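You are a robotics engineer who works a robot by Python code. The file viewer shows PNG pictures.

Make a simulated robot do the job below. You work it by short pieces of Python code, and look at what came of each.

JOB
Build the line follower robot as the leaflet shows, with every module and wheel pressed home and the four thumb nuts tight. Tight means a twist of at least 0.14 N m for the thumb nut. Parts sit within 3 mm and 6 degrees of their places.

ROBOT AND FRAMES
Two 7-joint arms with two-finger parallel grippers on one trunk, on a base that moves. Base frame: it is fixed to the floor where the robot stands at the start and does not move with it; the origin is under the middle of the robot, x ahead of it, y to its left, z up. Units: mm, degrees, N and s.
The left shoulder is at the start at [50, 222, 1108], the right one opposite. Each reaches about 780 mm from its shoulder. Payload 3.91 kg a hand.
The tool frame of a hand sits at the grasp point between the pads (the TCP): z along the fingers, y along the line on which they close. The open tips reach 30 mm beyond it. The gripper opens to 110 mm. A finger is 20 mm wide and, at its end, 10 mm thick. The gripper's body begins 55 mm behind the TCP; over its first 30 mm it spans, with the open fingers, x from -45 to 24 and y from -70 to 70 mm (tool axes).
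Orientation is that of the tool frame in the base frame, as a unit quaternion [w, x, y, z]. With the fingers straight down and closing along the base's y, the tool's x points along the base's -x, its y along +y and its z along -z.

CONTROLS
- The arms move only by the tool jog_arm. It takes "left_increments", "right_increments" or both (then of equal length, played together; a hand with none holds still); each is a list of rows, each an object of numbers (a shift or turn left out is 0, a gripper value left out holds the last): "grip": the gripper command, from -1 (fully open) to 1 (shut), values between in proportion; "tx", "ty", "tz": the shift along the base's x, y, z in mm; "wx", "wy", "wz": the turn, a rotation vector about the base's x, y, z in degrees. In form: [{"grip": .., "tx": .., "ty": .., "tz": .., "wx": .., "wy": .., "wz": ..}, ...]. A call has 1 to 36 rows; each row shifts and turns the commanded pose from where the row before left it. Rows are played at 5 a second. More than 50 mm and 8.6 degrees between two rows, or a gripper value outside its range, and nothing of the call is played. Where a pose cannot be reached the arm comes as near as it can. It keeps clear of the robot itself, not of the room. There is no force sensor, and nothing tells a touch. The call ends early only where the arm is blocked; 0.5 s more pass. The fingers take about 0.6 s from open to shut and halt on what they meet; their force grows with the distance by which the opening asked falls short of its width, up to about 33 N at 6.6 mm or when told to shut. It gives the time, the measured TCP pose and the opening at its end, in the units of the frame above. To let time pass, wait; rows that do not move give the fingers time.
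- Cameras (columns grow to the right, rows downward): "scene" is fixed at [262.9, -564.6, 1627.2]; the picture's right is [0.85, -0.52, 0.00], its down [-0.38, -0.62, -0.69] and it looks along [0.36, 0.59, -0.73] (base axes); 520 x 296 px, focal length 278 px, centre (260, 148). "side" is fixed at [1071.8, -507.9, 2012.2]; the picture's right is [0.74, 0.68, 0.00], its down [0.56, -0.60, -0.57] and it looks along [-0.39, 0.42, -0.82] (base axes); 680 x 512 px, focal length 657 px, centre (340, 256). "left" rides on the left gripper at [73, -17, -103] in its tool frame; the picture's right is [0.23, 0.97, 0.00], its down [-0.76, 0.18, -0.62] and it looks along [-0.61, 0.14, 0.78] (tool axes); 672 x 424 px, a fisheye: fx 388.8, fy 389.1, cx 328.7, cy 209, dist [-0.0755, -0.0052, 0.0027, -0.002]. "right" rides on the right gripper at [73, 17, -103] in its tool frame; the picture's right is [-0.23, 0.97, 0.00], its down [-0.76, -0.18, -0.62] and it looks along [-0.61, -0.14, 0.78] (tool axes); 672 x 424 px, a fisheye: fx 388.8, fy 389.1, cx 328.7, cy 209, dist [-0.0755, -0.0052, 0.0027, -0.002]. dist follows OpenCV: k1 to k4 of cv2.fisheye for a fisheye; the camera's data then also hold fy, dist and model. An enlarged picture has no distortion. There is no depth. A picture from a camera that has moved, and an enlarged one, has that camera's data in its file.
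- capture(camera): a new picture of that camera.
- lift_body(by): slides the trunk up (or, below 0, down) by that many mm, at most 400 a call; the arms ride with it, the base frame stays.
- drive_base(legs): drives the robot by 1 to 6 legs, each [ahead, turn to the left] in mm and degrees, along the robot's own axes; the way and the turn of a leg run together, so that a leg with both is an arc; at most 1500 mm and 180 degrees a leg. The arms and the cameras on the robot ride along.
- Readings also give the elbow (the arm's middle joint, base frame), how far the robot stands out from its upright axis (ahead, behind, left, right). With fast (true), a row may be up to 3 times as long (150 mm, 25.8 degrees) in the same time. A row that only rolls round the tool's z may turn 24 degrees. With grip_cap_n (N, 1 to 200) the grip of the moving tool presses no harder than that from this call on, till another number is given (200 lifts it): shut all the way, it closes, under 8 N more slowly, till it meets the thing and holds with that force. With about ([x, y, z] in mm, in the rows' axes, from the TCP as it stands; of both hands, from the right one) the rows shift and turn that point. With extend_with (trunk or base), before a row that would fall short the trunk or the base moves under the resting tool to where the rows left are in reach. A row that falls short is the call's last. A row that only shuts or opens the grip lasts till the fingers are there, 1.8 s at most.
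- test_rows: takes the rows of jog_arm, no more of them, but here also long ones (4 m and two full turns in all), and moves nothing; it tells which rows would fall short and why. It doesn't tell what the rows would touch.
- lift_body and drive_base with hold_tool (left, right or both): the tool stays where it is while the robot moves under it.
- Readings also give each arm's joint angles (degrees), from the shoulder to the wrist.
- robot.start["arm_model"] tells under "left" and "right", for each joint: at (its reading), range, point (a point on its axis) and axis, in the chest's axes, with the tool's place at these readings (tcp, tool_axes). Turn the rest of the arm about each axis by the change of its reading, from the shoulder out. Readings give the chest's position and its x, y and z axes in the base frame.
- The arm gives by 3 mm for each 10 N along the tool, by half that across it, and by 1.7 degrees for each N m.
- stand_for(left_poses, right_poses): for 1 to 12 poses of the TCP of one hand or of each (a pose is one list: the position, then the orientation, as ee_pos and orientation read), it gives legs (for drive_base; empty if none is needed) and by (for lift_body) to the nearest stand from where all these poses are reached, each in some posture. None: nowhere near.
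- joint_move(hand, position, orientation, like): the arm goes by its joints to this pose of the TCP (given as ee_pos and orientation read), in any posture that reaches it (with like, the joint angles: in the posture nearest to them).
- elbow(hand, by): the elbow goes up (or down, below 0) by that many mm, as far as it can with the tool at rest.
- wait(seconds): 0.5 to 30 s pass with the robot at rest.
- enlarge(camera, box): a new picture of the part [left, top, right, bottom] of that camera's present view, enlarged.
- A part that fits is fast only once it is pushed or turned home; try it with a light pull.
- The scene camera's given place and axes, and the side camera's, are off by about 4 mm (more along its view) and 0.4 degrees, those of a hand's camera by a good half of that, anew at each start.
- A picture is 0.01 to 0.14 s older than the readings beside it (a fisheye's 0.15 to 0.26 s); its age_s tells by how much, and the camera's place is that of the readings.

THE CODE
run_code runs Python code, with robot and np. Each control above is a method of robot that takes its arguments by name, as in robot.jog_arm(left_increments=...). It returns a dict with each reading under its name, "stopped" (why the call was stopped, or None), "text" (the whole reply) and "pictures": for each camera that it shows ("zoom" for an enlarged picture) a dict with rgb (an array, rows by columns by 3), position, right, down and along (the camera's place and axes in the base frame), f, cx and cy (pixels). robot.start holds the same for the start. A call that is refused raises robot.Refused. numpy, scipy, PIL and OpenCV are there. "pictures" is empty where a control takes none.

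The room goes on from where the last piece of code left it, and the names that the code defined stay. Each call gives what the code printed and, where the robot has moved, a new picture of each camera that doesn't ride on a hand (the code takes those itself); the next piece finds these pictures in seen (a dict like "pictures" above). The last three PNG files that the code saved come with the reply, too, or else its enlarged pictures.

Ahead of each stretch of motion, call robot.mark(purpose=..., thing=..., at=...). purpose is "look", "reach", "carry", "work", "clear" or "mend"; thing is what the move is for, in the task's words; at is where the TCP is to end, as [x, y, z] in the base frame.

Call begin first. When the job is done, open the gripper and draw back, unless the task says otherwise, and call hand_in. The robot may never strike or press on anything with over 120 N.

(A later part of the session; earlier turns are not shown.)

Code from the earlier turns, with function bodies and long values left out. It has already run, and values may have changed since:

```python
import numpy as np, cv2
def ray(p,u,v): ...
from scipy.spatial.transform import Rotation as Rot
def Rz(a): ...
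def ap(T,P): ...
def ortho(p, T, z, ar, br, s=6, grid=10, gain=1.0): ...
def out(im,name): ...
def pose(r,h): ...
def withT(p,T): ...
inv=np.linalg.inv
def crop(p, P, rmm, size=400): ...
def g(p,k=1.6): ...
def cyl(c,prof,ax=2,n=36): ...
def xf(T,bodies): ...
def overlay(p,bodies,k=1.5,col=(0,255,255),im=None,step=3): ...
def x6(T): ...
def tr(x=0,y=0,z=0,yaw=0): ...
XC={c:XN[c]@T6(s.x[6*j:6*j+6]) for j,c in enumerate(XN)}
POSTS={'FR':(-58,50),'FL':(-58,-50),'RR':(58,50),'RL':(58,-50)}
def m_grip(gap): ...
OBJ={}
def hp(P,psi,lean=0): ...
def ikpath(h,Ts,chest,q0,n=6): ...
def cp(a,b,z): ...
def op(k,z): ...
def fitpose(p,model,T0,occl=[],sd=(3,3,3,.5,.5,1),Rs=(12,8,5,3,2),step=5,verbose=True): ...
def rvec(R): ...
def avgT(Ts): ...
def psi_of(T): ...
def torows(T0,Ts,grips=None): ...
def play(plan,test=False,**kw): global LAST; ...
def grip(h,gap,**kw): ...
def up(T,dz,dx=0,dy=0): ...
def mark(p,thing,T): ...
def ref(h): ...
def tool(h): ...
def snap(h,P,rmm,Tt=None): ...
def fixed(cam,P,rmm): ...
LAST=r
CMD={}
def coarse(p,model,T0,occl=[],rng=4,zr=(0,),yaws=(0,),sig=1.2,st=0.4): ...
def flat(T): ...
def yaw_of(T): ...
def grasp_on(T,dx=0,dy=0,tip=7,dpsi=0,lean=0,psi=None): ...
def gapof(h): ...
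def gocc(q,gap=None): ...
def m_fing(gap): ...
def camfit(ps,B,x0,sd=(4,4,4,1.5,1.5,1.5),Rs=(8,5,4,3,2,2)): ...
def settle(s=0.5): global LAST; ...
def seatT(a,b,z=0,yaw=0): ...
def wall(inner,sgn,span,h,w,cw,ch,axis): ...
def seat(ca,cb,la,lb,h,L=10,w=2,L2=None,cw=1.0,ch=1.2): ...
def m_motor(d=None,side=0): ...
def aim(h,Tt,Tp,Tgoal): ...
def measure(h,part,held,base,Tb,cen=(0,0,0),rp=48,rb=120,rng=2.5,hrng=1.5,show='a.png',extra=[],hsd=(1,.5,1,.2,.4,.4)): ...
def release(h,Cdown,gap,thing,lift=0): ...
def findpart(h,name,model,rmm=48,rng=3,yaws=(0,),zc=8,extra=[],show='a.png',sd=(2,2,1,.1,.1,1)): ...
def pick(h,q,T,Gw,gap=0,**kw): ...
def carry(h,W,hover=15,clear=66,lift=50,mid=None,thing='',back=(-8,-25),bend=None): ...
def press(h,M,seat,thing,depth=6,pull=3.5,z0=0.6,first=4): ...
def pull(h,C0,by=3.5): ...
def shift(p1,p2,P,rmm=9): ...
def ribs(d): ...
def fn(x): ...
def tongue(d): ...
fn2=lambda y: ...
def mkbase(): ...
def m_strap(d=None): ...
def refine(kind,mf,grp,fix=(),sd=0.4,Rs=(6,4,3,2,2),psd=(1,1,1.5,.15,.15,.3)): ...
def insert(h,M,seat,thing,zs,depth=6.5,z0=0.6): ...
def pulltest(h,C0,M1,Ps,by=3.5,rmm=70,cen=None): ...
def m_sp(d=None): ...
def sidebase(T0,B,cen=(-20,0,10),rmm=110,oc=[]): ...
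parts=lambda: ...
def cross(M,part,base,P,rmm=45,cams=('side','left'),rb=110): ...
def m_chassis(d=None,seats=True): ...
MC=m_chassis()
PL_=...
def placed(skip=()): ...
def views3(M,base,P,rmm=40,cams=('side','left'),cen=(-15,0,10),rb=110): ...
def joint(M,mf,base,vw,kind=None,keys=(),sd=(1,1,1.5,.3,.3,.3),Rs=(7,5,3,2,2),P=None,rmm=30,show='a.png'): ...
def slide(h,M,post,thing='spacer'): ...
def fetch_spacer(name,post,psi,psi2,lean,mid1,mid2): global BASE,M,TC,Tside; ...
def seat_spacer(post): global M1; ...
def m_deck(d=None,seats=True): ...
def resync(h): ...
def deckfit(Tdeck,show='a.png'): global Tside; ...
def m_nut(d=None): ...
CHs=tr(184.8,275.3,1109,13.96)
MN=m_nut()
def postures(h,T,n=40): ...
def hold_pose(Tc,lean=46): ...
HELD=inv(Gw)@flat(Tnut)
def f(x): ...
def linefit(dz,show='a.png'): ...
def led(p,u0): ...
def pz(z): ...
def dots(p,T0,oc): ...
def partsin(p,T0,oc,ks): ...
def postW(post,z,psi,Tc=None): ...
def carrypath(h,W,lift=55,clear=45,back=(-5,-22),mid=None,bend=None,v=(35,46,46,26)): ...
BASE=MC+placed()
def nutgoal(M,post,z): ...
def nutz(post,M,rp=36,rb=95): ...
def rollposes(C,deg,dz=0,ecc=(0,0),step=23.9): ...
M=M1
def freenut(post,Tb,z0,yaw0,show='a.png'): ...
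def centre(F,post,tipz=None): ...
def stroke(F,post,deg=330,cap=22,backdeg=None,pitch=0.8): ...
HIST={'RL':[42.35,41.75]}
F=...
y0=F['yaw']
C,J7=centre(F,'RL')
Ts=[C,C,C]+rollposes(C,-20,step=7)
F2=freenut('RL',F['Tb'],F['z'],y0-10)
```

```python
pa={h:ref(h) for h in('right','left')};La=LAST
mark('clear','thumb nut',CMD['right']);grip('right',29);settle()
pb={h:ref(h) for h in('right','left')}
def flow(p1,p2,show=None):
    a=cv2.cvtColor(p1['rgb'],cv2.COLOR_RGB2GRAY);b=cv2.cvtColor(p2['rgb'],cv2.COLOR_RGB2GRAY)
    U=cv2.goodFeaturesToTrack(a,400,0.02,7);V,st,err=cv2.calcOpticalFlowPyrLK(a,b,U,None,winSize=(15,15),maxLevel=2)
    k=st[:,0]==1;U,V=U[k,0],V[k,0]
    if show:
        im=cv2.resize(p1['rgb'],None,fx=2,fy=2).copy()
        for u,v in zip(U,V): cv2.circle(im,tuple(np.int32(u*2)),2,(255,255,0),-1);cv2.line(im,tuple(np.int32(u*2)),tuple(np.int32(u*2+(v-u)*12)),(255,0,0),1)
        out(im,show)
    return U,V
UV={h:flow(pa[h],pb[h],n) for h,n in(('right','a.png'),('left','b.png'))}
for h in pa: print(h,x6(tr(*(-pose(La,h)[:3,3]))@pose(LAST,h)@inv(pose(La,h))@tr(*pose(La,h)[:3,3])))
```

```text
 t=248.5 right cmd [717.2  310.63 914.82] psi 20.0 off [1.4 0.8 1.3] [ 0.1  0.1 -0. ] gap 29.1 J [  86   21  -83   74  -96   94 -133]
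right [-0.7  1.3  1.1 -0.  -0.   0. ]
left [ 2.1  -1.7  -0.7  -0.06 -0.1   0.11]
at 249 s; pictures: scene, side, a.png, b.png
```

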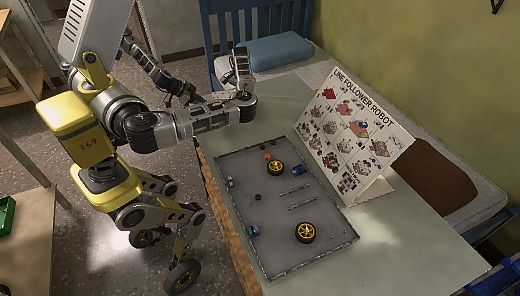

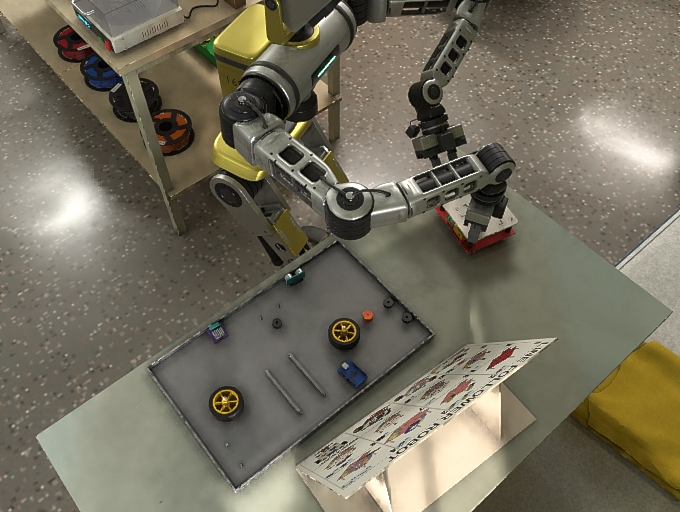

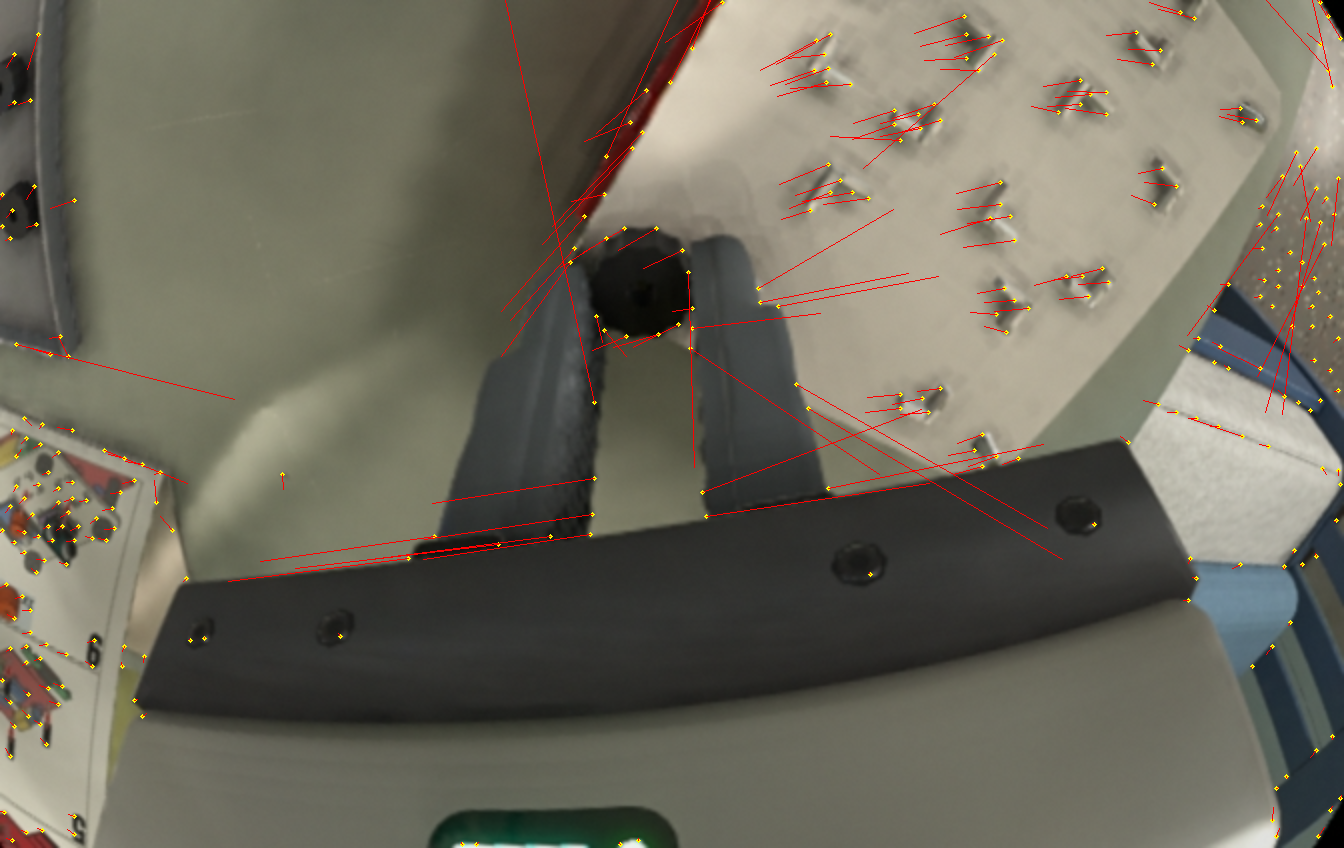

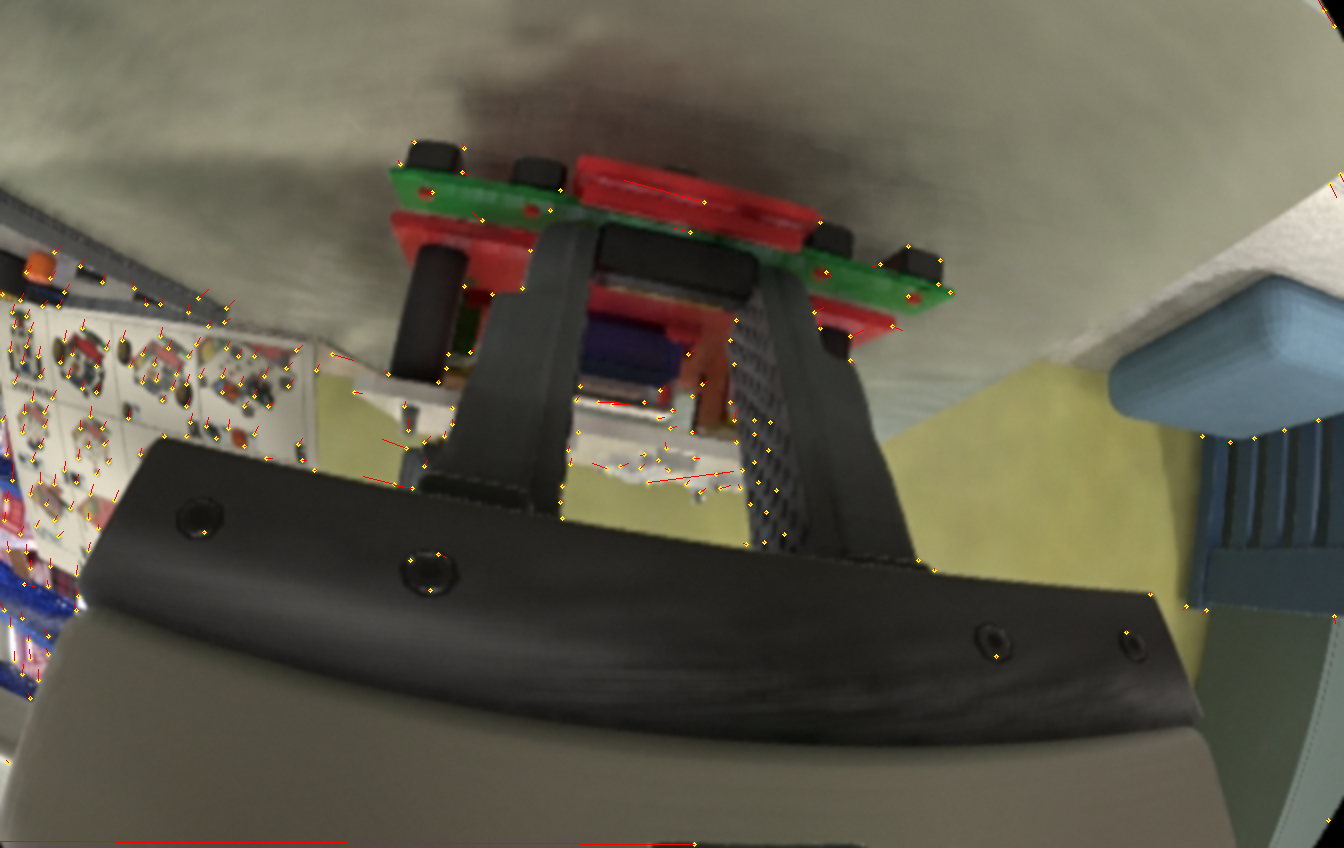

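```python
F=freenut('RL',F2['Tb'],39.6,F2['yaw'],show=None);y0=F['yaw']
C,J7=centre(F,'RL',tipz=44.8);ps=psi_of(C);k=np.round((-22-ps)/30);C1=C.copy();C1[:3,:3]=Rz(30*k)@C[:3,:3];print(ps,psi_of(C1))
Cs=C.copy();Cs[:3,:3]=CMD['right'][:3,:3]
pre=[Cs]+rollposes(Cs,psi_of(C1)-psi_of(Cs));Ts=pre+[C1,C1]+rollposes(C1,-30,step=10)
mark('work','thumb nut',Ts[-1]);r=play({'right':(Ts,{len(pre)+1:0})},grip_cap_n=200);print(list(r['pictures']))
pa={h:ref(h) for h in('right','left')};print(pose(r,'left')[:3,3]-CMD['left'][:3,3],rvec(pose(r,'left')[:3,:3]@CMD['left'][:3,:3].T))
settle();F2=freenut('RL',F['Tb'],F['z'],y0-5);print('nut turned',F2['yaw']-y0)
```

```text
fit [(216, 225, 0.52)] sd [0.05 0.11 0.22 0.17 0.18 0.35]
chassis [680.74 376.4  840.29   0.29   0.09 -21.72] 
nut [ 57.73 -49.63  39.53] yaw -74.7 phase in tool 3.7 tool in chassis [ 58.72 -46.44  76.15] nut in tool [ 2.76 -1.65 28.64]
8.698131633360557 -21.30186836663944
 t=251.5 right cmd [715.08 308.38 914.77] psi -51.3 off [0.4 0.  0.2] [ 0.1 -0.2  0.4] gap 19.7 J [ 83  21 -79  75 -99  96 -62]
[]
[1.02 0.51 0.79] [-0.06  0.17  0.12]
  fit [(161, 168, 0.7)] sd [0.11 0.09 0.24 0.18 0.19 0.45]
chassis [680.9  375.55 840.09   0.17   0.12 -22.44] 
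nut [ 58.08 -49.81  38.29] yaw -89.8 phase in tool -1.0 tool in chassis [ 57.44 -48.94  75.35] nut in tool [-0.86 -0.5  29.06]
nut turned -15.065286539442297
at 252 s; pictures: scene, side, a.png
```

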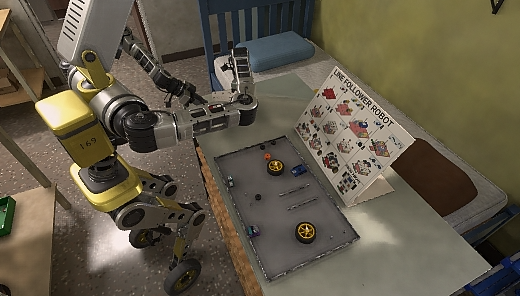

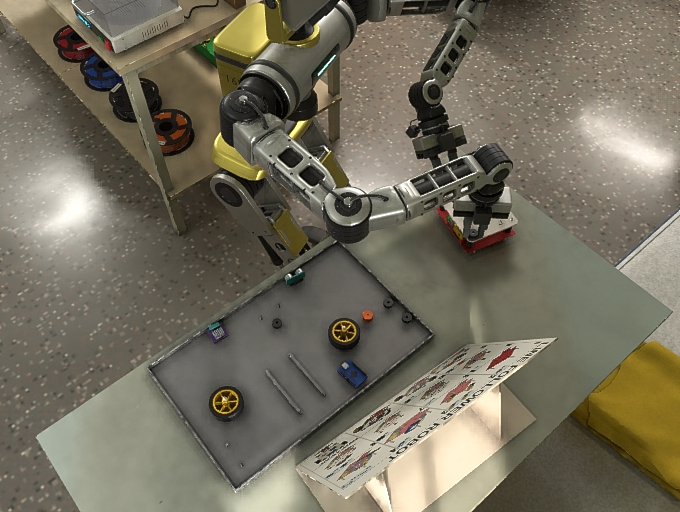

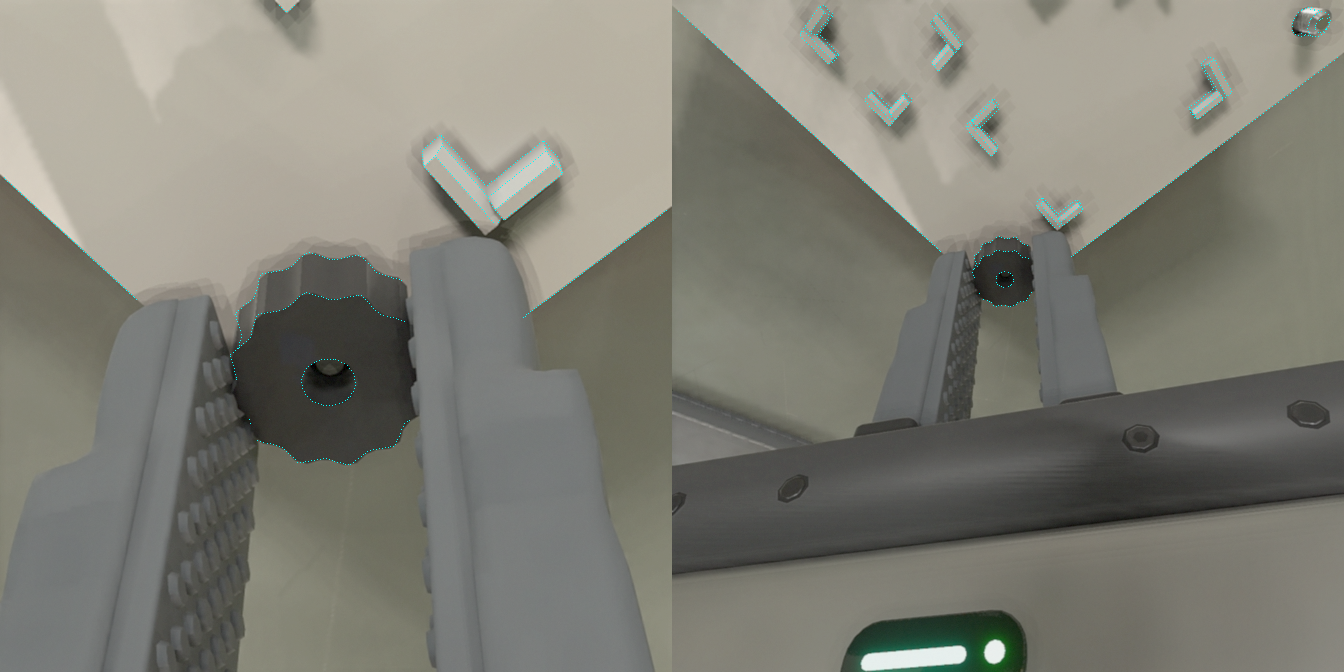

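```python
def camturn(p1,p2,Tt,h,farmask):
    U,V=flow(p1,p2);b=withT(p1,Tt@XC[h]);A=ray(b,U[:,0],U[:,1]);B=ray(b,V[:,0],V[:,1])
    Pt=b['position']+A*((838-b['position'][2])/np.minimum(A[:,2],-0.05))[:,None]
    k=farmask(U,Pt)&(np.linalg.norm(U-V,axis=1)<8);A,B=A[k],B[k];w=np.ones(len(A))
    for i in range(10):
        R=Rot.align_vectors(A,B,weights=w)[0];e=np.degrees(np.linalg.norm(R.apply(B)-A,axis=1));w=1/(1+(e/0.03)**2)
    return np.round(np.degrees(R.as_rotvec()),3),len(A),round(float(np.median(e)),3)
pa2=ref('right');Tt_=tool('right');print(rvec(pose(LAST,'right')[:3,:3]@CMD['right'][:3,:3].T))
mark('clear','thumb nut',CMD['right']);grip('right',32);settle();pb=ref('right')
flow(pa['right'],pb,'a.png');flow(pa2,pb,'b.png');print(rvec(pose(LAST,'right')[:3,:3]@CMD['right'][:3,:3].T))
```

```text
[ 0.   -0.26  0.12]
 t=252.5 right cmd [715.08 308.38 914.77] psi -51.3 off [-0.5  0.   1.6] [ 0.  -0.3 -0.4] gap 31.8 J [ 83  21 -79  75 -99  96 -62]
[ 0.   -0.26 -0.39]
at 253 s; pictures: scene, side, a.png, b.png
```

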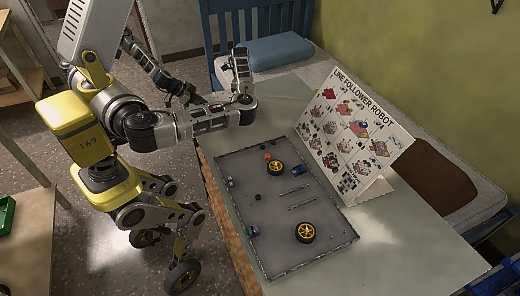

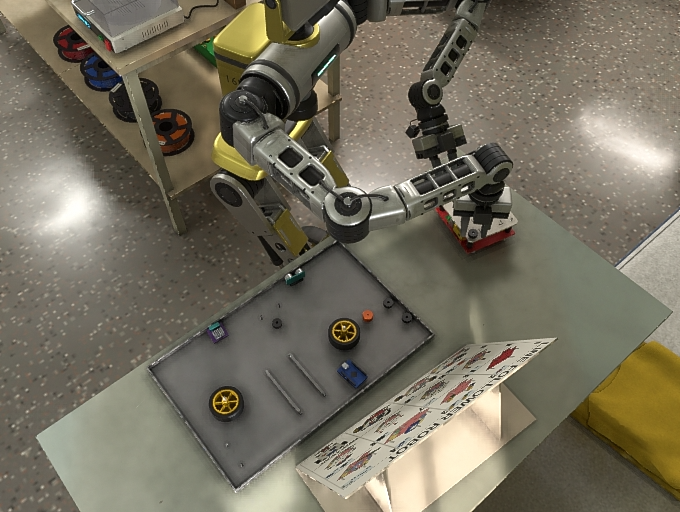

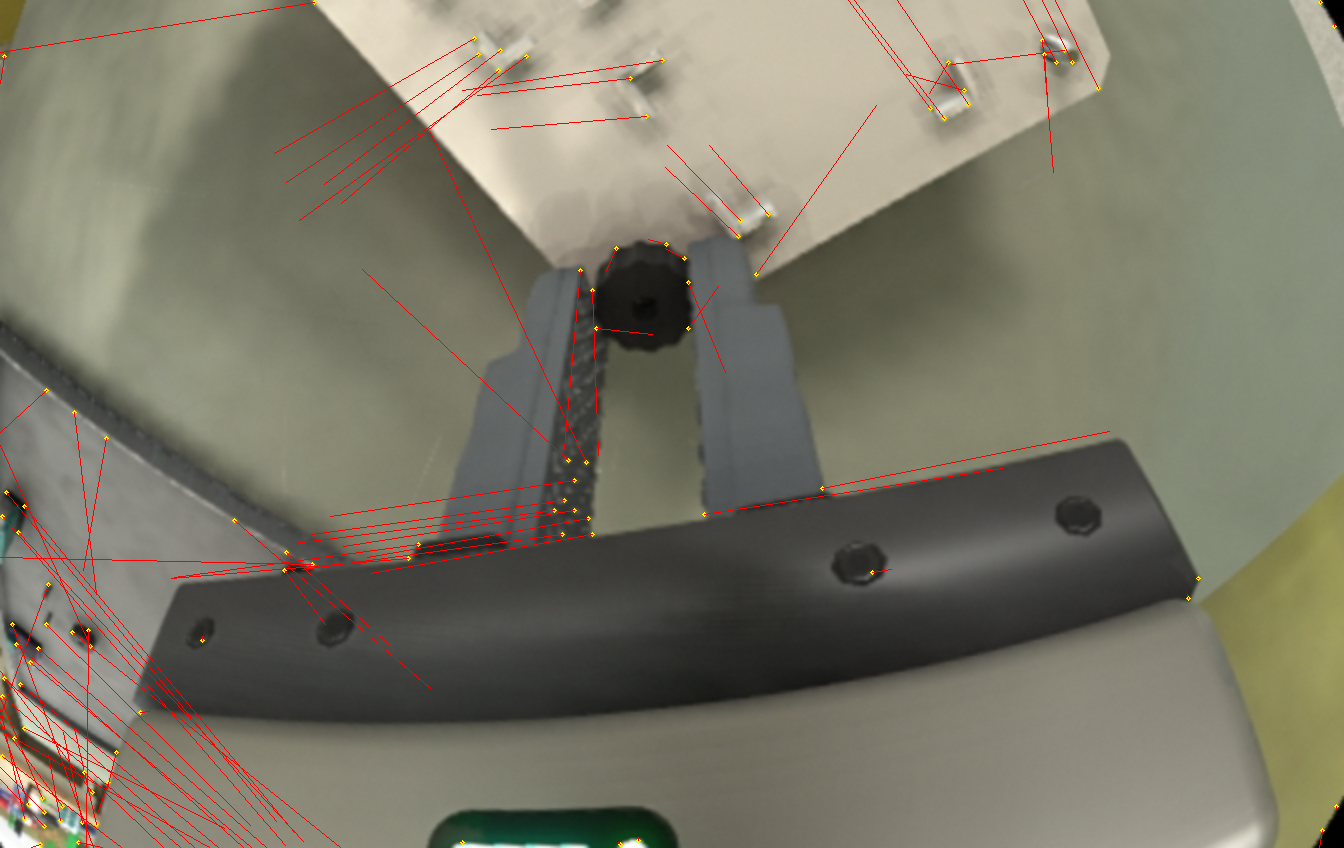

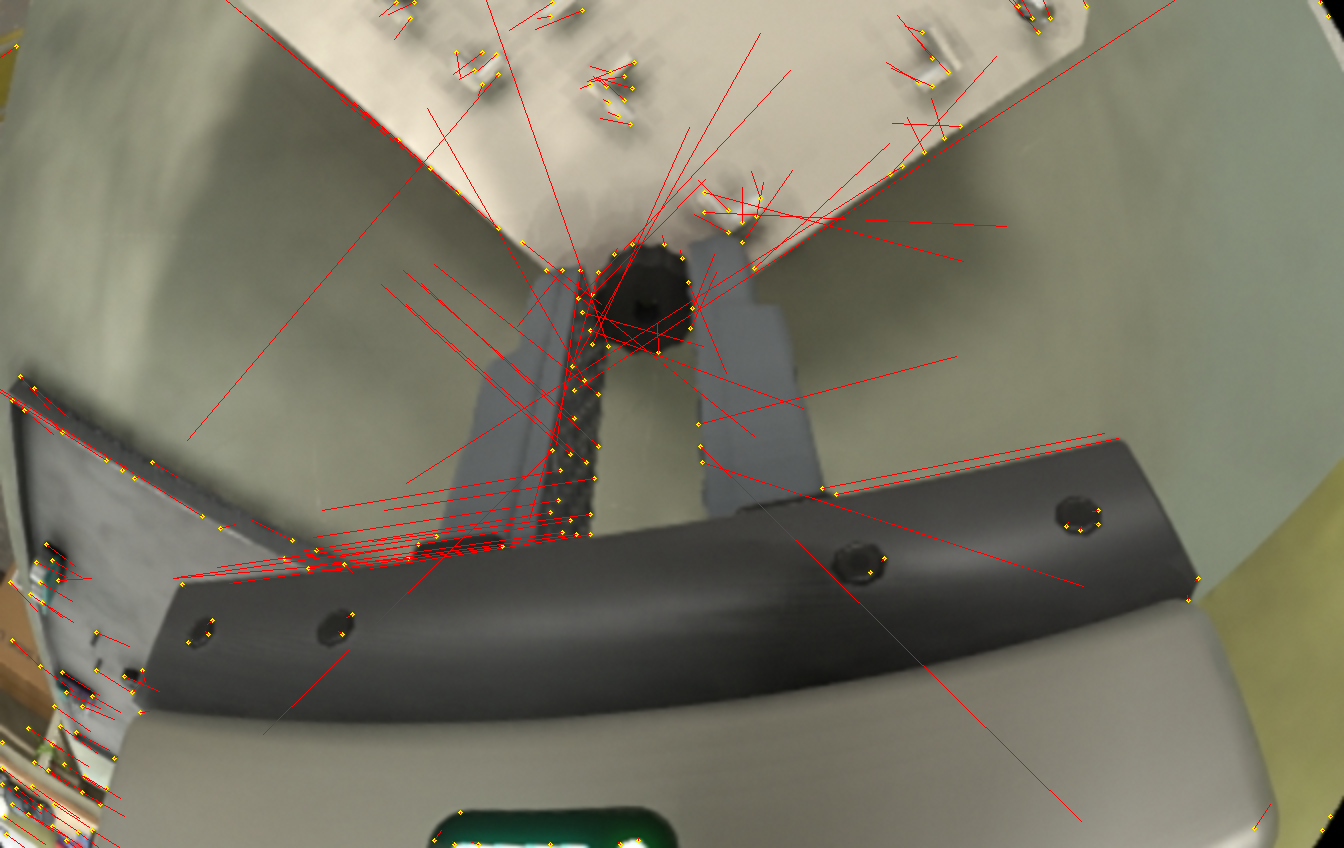

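```python
PL_['nRL']=[tr(58,-50,38.6,F2['yaw']),MN]
z=fixed('side',[700,60,830],75)
out(ortho(z,np.eye(4),833,(630,780),(0,130),s=6,gain=1.5),'a.png')
z2=fixed('side',[520,-90,830],110)
out(ortho(z2,np.eye(4),833,(420,620),(-240,30),s=4,grid=20,gain=1.5),'b.png')
print({k:x6(OBJ[k])[[0,1,2,5]] for k in('n1','n2','n3','buz','us','drv','ctl','w1','w2')})
```

```text
{'n1': array([675.13,  80.69, 823.61,  -0.01]), 'n2': array([726.03,  79.58, 823.72,   0.13]), 'n3': array([ 537.79, -110.19,  823.36,    0.18]), 'buz': array([663.75,  28.65, 823.85,   0.19]), 'us': array([488.67,  -7.61, 823.64, -16.36]), 'drv': array([ 461.78, -206.24,  824.24,  -14.21]), 'ctl': array([725.52, -87.81, 824.16,  87.16]), 'w1': array([657.21, -36.66, 824.22,  -0.02]), 'w2': array([ 593.  , -297.63,  824.03,   -0.8 ])}
at 253 s; pictures: a.png, b.png
```

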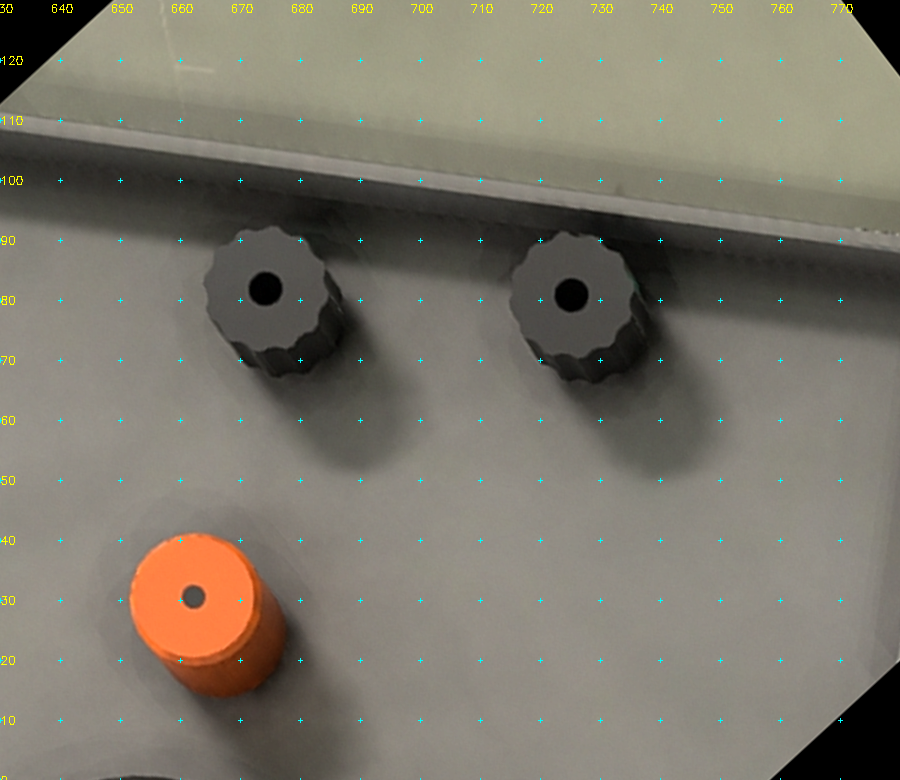

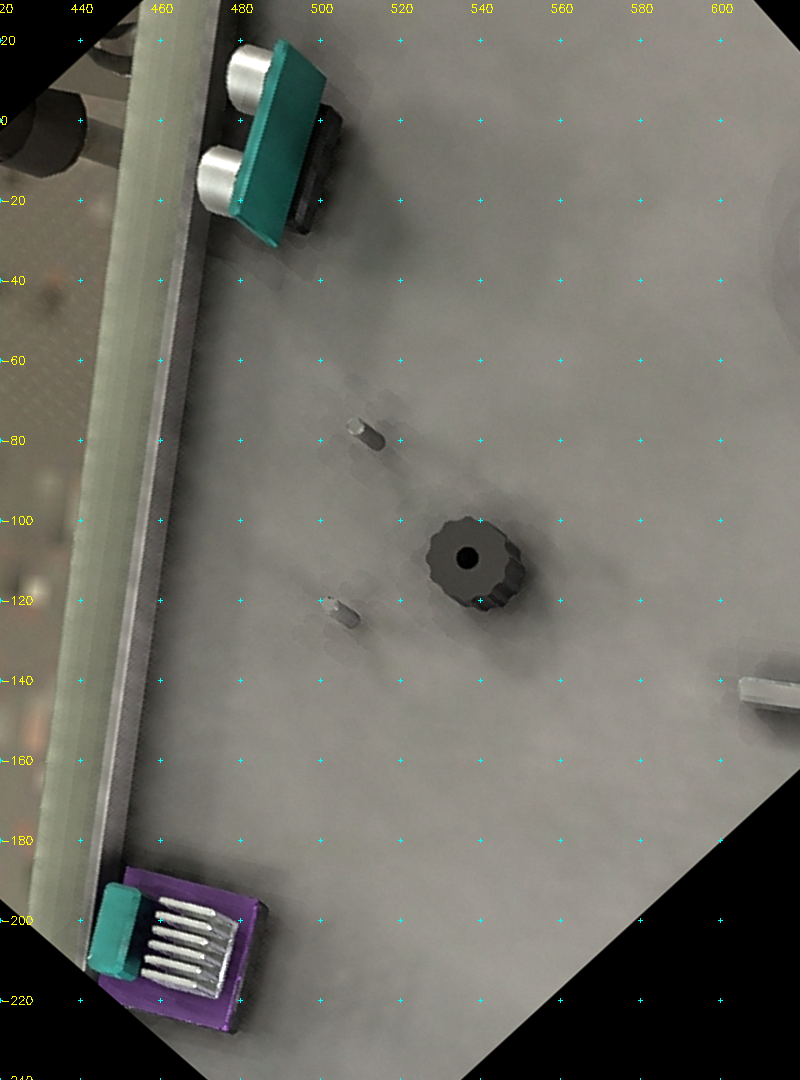

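```python
from scipy.spatial import cKDTree
def boxpts(x,y,z,st=5):
    X,Y,Z=[np.linspace(a,b,max(2,int((b-a)/st)+1)) for a,b in(x,y,z)];P=np.stack(np.meshgrid(X,Y,Z),-1).reshape(-1,3)
    return P[np.isin(P[:,0],X[[0,-1]])|np.isin(P[:,1],Y[[0,-1]])|np.isin(P[:,2],Z[[0,-1]])]
def handpts(h,gap):
    s=1 if h=='right' else -1
    P=[boxpts((-45,24),(-62,62),(-125,-55)),boxpts((24,100),sorted((-10*s,42*s)),(-130,-82)),cyl([0,0,0],[(45,z) for z in range(-290,-120,8)])]
    P+=[boxpts((-12,12),sorted((k*gap/2,k*(gap/2+12))),(-55,31)) for k in(1,-1)];return np.vstack(P)
def clearance(Tr,Tl_,gr=28,gl=29): return cKDTree(ap(Tl_,handpts('left',gl))).query(ap(Tr,handpts('right',gr)))[0].min()
TC=F2['Tb'].copy();TC=flat(TC);print(x6(TC))
for post in('FR','FL'):
    print(post,[(ps,int(clearance(hp(cp(*POSTS[post],76),ps),CMD['left']))) for ps in range(75,-280,-20)])
q0=LAST['right_joint angles']
for nm,P,ps in [('n1',op('n1',37),-98),('n2',op('n2',37),-98),('n3',op('n3',37),0),('FR',cp(-58,50,80),60),('FL',cp(-58,-50,80),60),('RR',cp(58,50,80),40)]:
    print(nm,np.round(ikpath('right',[CMD['right'],hp(P,ps)],CHs,q0,n=10)[-1][0]))
```

```text
[680.9  375.55 840.09   0.     0.   -22.44]
FR [(75, 26), (55, 24), (35, 25), (15, 16), (-5, 14), (-25, 19), (-45, 28), (-65, 27), (-85, 24), (-105, 26), (-125, 21), (-145, 17), (-165, 22), (-185, 35), (-205, 34), (-225, 24), (-245, 18), (-265, 18)]
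FL [(75, 23), (55, 23), (35, 23), (15, 19), (-5, 12), (-25, 17), (-45, 21), (-65, 31), (-85, 23), (-105, 24), (-125, 22), (-145, 15), (-165, 18), (-185, 27), (-205, 34), (-225, 30), (-245, 16), (-265, 16)]
n1 [ 71.  63. -76. 104. -99.  88. -28.]
n2 [  73.   56.  -76.   90. -100.   89.  -35.]
n3 [  67.  109.  -85.  123.  -93.   72. -151.]
FR [  86.   -1.  -84.   64.  -96.   94. -162.]
FL [  84.   19.  -83.   95.  -95.   96. -151.]
RR [  88.   -4.  -83.   35.  -97.   92. -167.]
at 253 s; pictures: none, as the robot has not moved
```

```python
def reach_nut(name,psi,mid=None,gap=30):
    h='right';G=hp(op(name,36.8),psi);mark('reach','thumb nut',G)
    Ts=carrypath(h,up(G,28),lift=30,clear=50,back=(0,14),mid=mid,v=(25,46,46,28))
    play({h:(Ts,{4:gap})});settle()
    q=snap(h,op(name,8),30);T=coarse(q,MN,OBJ[name],gocc(q),3,(0,),yaws=np.arange(-15,15,3));T=fitpose(q,MN,T,gocc(q),sd=(2,2,1,.1,.1,3),Rs=(6,4,3,2,2))
    print(name,x6(T),'was',x6(OBJ[name]),'phase',(yaw_of(T)-psi)%30);out(overlay(q,xf(T,MN)+gocc(q),k=1.8),'a.png');return q,T
q,T=reach_nut('n2',-98)
```

```text
t=255.6 right cmd [726.03  79.58 888.52] psi -98.0 off [ 0.3 -0.1  1.5] [ 0.1  0.1 -0. ] gap 29.9 J [ 75  57 -75  91 -98  93 -35]
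  fit [(228, 255, 0.4)] sd [0.09 0.13 0.33 0.1  0.1  0.32]
n2 [724.39  79.85 824.6   -0.     0.     8.69] was [726.03  79.58 823.72   0.     0.     0.13] phase 16.69472157030374
at 256 s; pictures: scene, side, a.png
```

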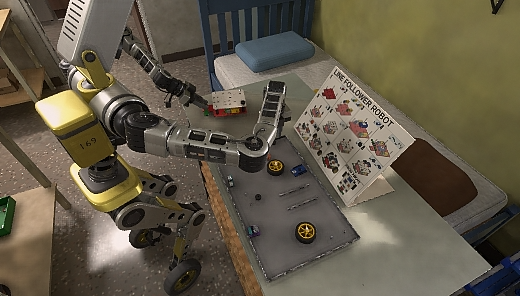

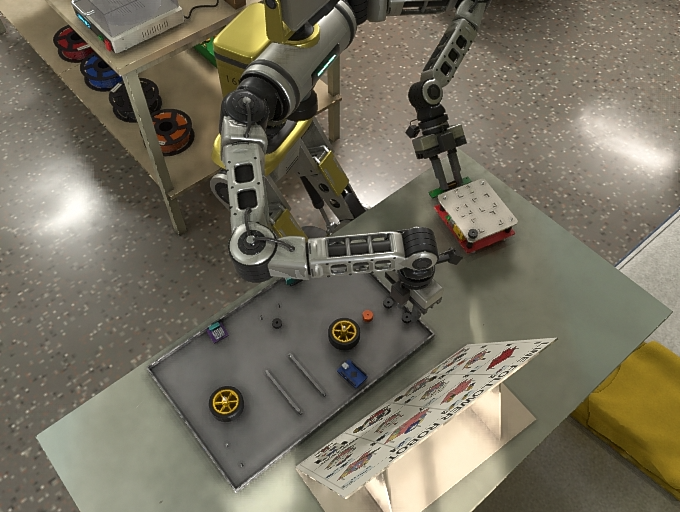

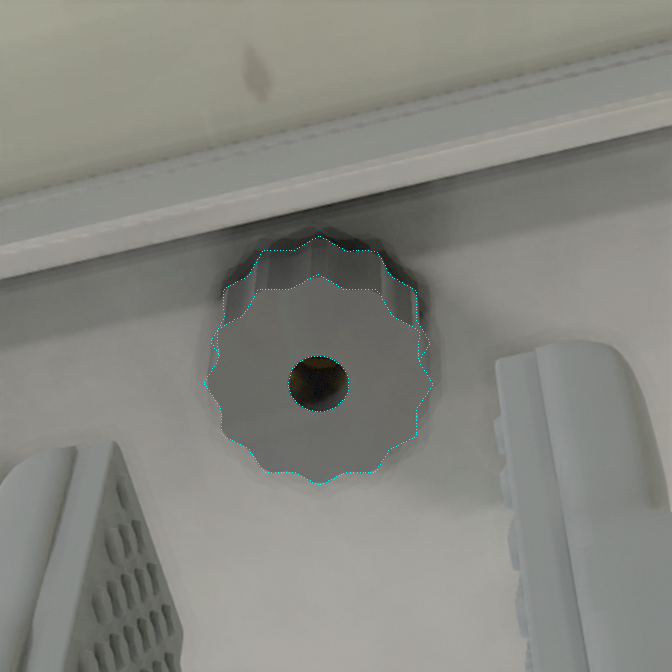

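```python
def take_nut(q,T,psi,post,psi2,mid=None):
    global HELD,M
    h='right';Gw=hp(T[:3,3]+[0,0,36.6],psi);Gw[:3,3]+=Gw[:3,1]*0.25
    HELD=pick(h,q,T,Gw);assert 18<gapof(h)<21.5
    W=hp(cp(*POSTS[post],55)+[0,0,36.6],psi2);w=[0,0,psi2-psi]
    Ts=carrypath(h,W,lift=50,clear=22,back=(0,-20),bend=w,mid=mid);assert min(t[2,3] for t in Ts[5:])>TC[2,3]+55+36
    r=robot.test_rows(right_increments=torows(CMD[h],Ts));print(r['text']);assert 'every row' in r['text']
    mark('carry','thumb nut',W);play({h:(Ts,None)});settle()
    a_,b_=POSTS[post];M=measure(h,MN,HELD,BASE,TC,cen=(a_*.45,b_*.4,38),rp=36,rb=95,hrng=1.0,hsd=(1,.5,1,.5,.5,3),extra=xf(tool('left'),m_grip(gapof('left'))))
    print(robot.test_rows(right_increments=torows(CMD[h],rollposes(up(CMD[h],-15),-325)))['text'])
BASE=MC+placed()
take_nut(q,T,-98,'FR',62)
```

```text
t=257.6 right cmd [724.47  79.32 859.7 ] psi -97.9 off [0.1 1.3 0.6] [ 0.1  0.1 -0.1] gap 19.6 J [  72   56  -76   90 -100   89  -35]
every row is in reach
 t=262.8 right cmd [646.38 443.9  931.69] psi 62.0 off [-0.4  0.1  2. ] [0.5 0.  0. ] gap 19.6 J [  87    0  -82   65  -96   95 -163]
  fit [(152, 155, 0.3)] sd [0.14 0.19 0.35 0.33 0.37 0.45]
  fit [(1658, 1750, 0.41), (613, 674, 0.6)] sd [0.03 0.05 0.06 0.07 0.04 0.03]
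base [680.85 376.65 840.9    0.     0.22 -21.98] part in tool [  -1.9    -0.1    35.96   -0.19    0.17 -107.78] 
part in base [ -57.08   51.63   56.83    0.04    0.38 -168.41]
every row is in reach
at 263 s; pictures: scene, side, a.png
```

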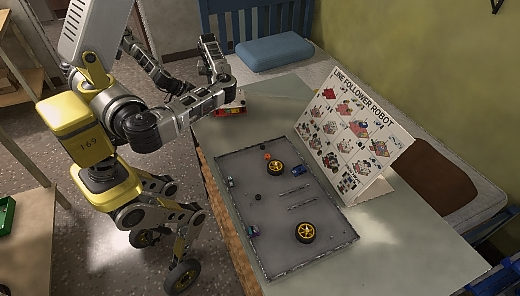

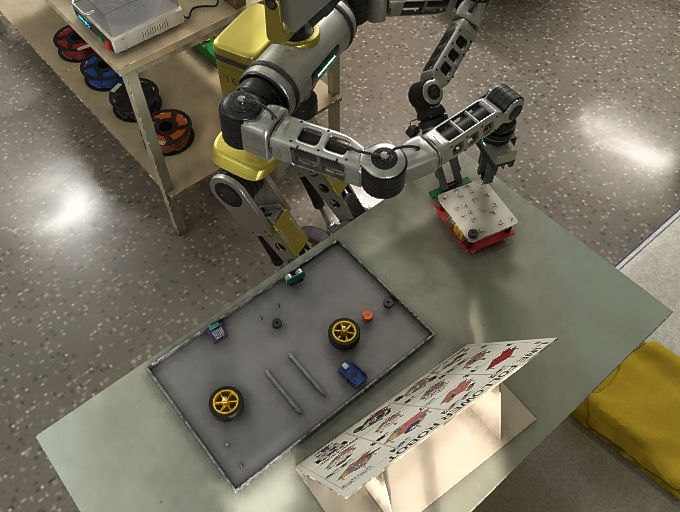

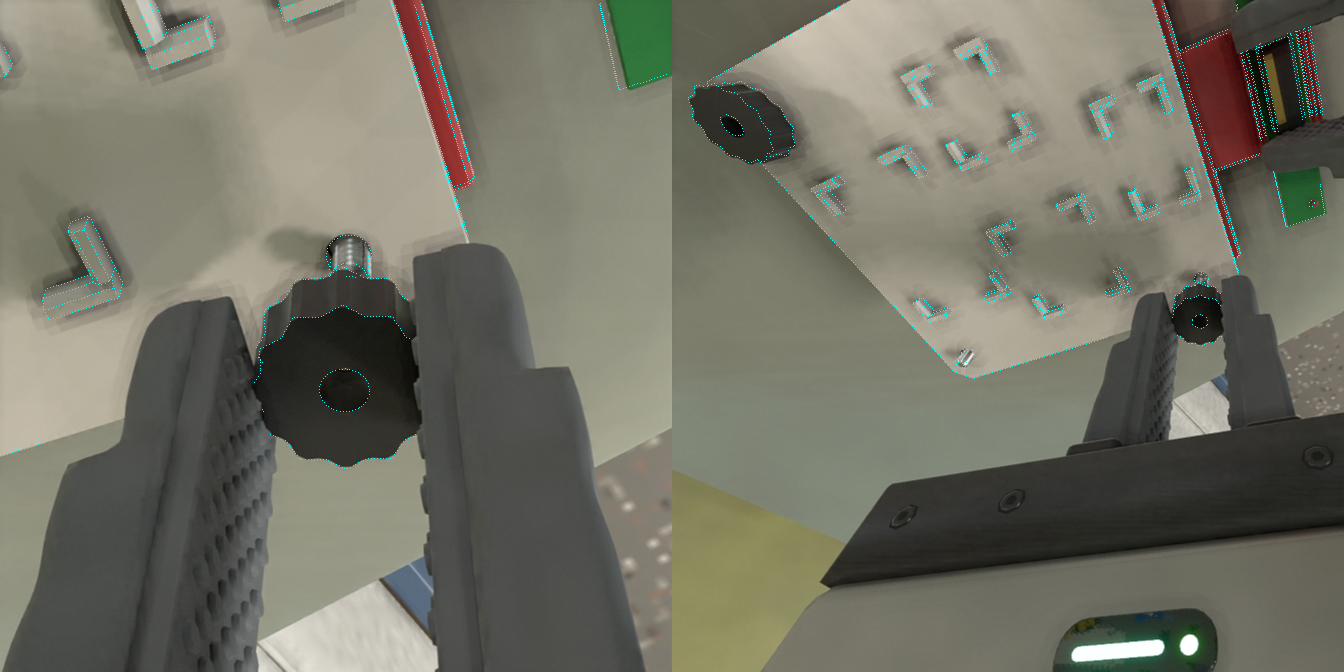

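```python
def set_nut(post,M,z=41.9):
    C0=nutgoal(M,post,47);mark('carry','thumb nut',up(C0,z-47))
    play({'right':([up(C0,dz) for dz in (5.5,3,1,-1,-3,z-47)],None)});settle();M1=nutz(post,M)
    print('commanded z',z,'tool in base',np.round((inv(M1['Tb'])@M1['Tt'])[:3,3],2));return M1
M1=set_nut('FR',M)
out(np.hstack([overlay(M1['q'],xf(M1['Tp'],MN)+xf(M1['Tb'],BASE)+gocc(M1['q']),k=1.6),g(crop(snap('left',cp(-58,50,45),40),cp(-58,50,45),25,672),1.5)]),'a.png')
```

```text
t=264.7 right cmd [644.88 442.75 916.76] psi 62.0 off [-0.6 -2.3  2.7] [ 0.4 -0.  -0.2] gap 19.6 J [  86    0  -83   66  -97   94 -163]
  fit [(153, 153, 0.3)] sd [0.14 0.19 0.35 0.33 0.37 0.45]
  fit [(1637, 1812, 0.43), (709, 775, 0.53)] sd [0.03 0.05 0.06 0.07 0.03 0.02]
base [680.53 374.89 840.37  -0.04   0.22 -22.18] part in tool [  -2.1    -0.2    36.41   -0.29    0.26 -107.88] 
part in base [ -58.29   50.23   42.33    0.1     0.16 -168.11]
commanded z 41.9 tool in base [-58.74  47.88  78.72]
at 265 s; pictures: scene, side, a.png
```

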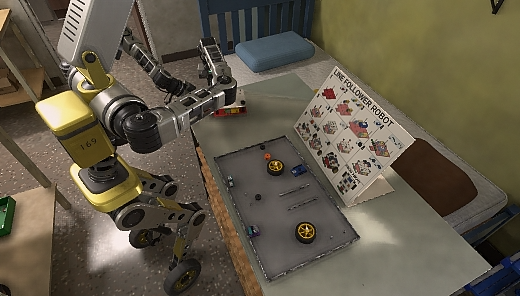

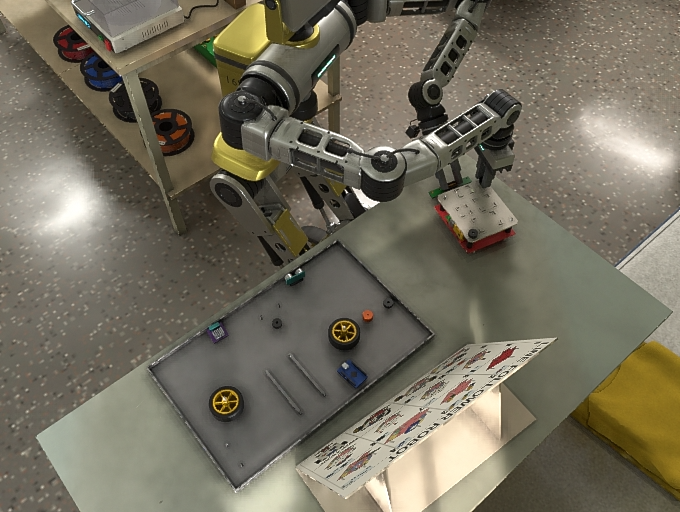

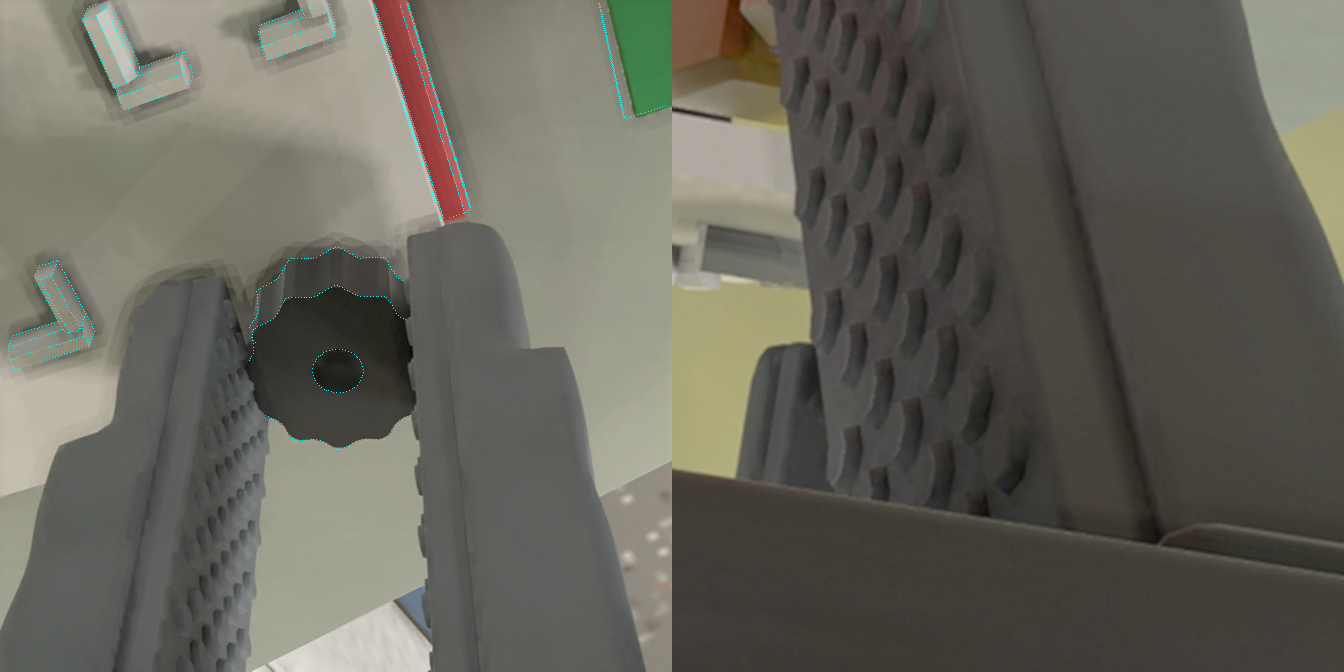

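```python
def first_stroke(post,M,extra=0.7):
    J7=LAST['right_joint angles'][6];d=min(330,166-J7);n=ap(M['held'],[0,0,8]);e=(n[0],n[1]+0.25);C=up(CMD['right'],-extra)
    fw=rollposes(C,-d,dz=-0.8,ecc=e);E=up(fw[-1],0.9);Cc=E.copy();Cc[:3,3]=ap(E,[e[0],e[1],0])
    bk=rollposes(Cc,331);Ts=[C]+fw+[E,E]+bk;mark('work','thumb nut',Ts[-1]);gr_={len(fw)+2:28+2*abs(e[0])*0}
    try: play({'right':(Ts,gr_)})
    except robot.Refused as ex:
        print('refused',ex);raise
    settle();y=yaw_of(inv(M['Tb'])@M['Tp'])-d;F=freenut(post,M['Tb'],42,y);print('lag',(F['yaw']-y+15)%30-15);F['turned']=d;return F
M=M1;F=first_stroke('FR',M)
```

```text
refused row 18 steps farther than a row can; nothing moved
Traceback (most recent call last):
  File "code136", line 9, in <module>
    M=M1;F=first_stroke('FR',M)
           ~~~~~~~~~~~~^^^^^^^^
  File "code136", line 5, in first_stroke
    try: play({'right':(Ts,gr_)})
         ~~~~^^^^^^^^^^^^^^^^^^^^
Refused: row 18 steps farther than a row can; nothing moved
at 265 s; pictures: scene, side
```

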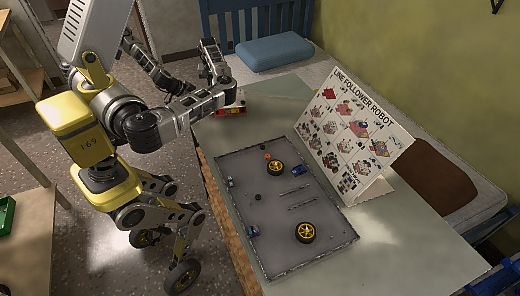

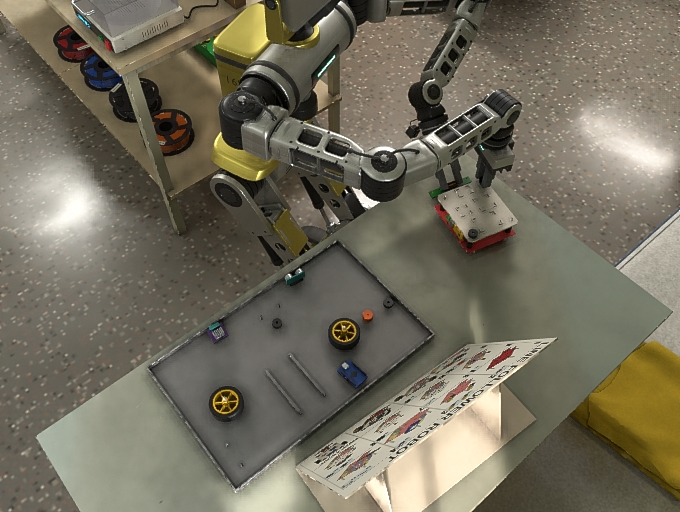

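```python
def first_stroke(post,M,extra=0.7):
    J7=LAST['right_joint angles'][6];d=min(330,166-J7);n=ap(M['held'],[0,0,8]);e=(n[0],n[1]+0.25);C=up(CMD['right'],-extra)
    fw=rollposes(C,-d,dz=-0.8,ecc=e);E=up(fw[-1],0.9);dv=ap(E,[e[0],e[1],0])-E[:3,3]
    bk=[tr(*(dv*min(1,(i+1)/4)))@T for i,T in enumerate(rollposes(E,331))];Ts=[C]+fw+[E,E]+bk;mark('work','thumb nut',Ts[-1])
    play({'right':(Ts,{len(fw)+2:28.5})})
    settle();y=yaw_of(inv(M['Tb'])@M['Tp'])-d;F=freenut(post,M['Tb'],42,y);print('lag',(F['yaw']-y+15)%30-15);return F,d
F,d=first_stroke('FR',M);TURN={'FR':d};HIST['FR']=[round(float(F['z']),2)]
```

```text
t=272.1 right cmd [645.84 444.66 916.16] psi 64.2 off [0.5 0.5 0.2] [0.1 0.2 0.1] gap 28.0 J [  87   -1  -85   64  -95   93 -166]
  fit [(207, 222, 0.41)] sd [0.1  0.07 0.2  0.18 0.18 0.35]
chassis [680.64 376.18 840.11  -0.05   0.28 -22.06] 
nut [-58.28  50.12  41.81] yaw -137.0 phase in tool -13.0 tool in chassis [-57.86  50.59  76.71] nut in tool [ 0.62  0.43 26.89]
lag -0.040800478805635976
at 273 s; pictures: scene, side, a.png
```

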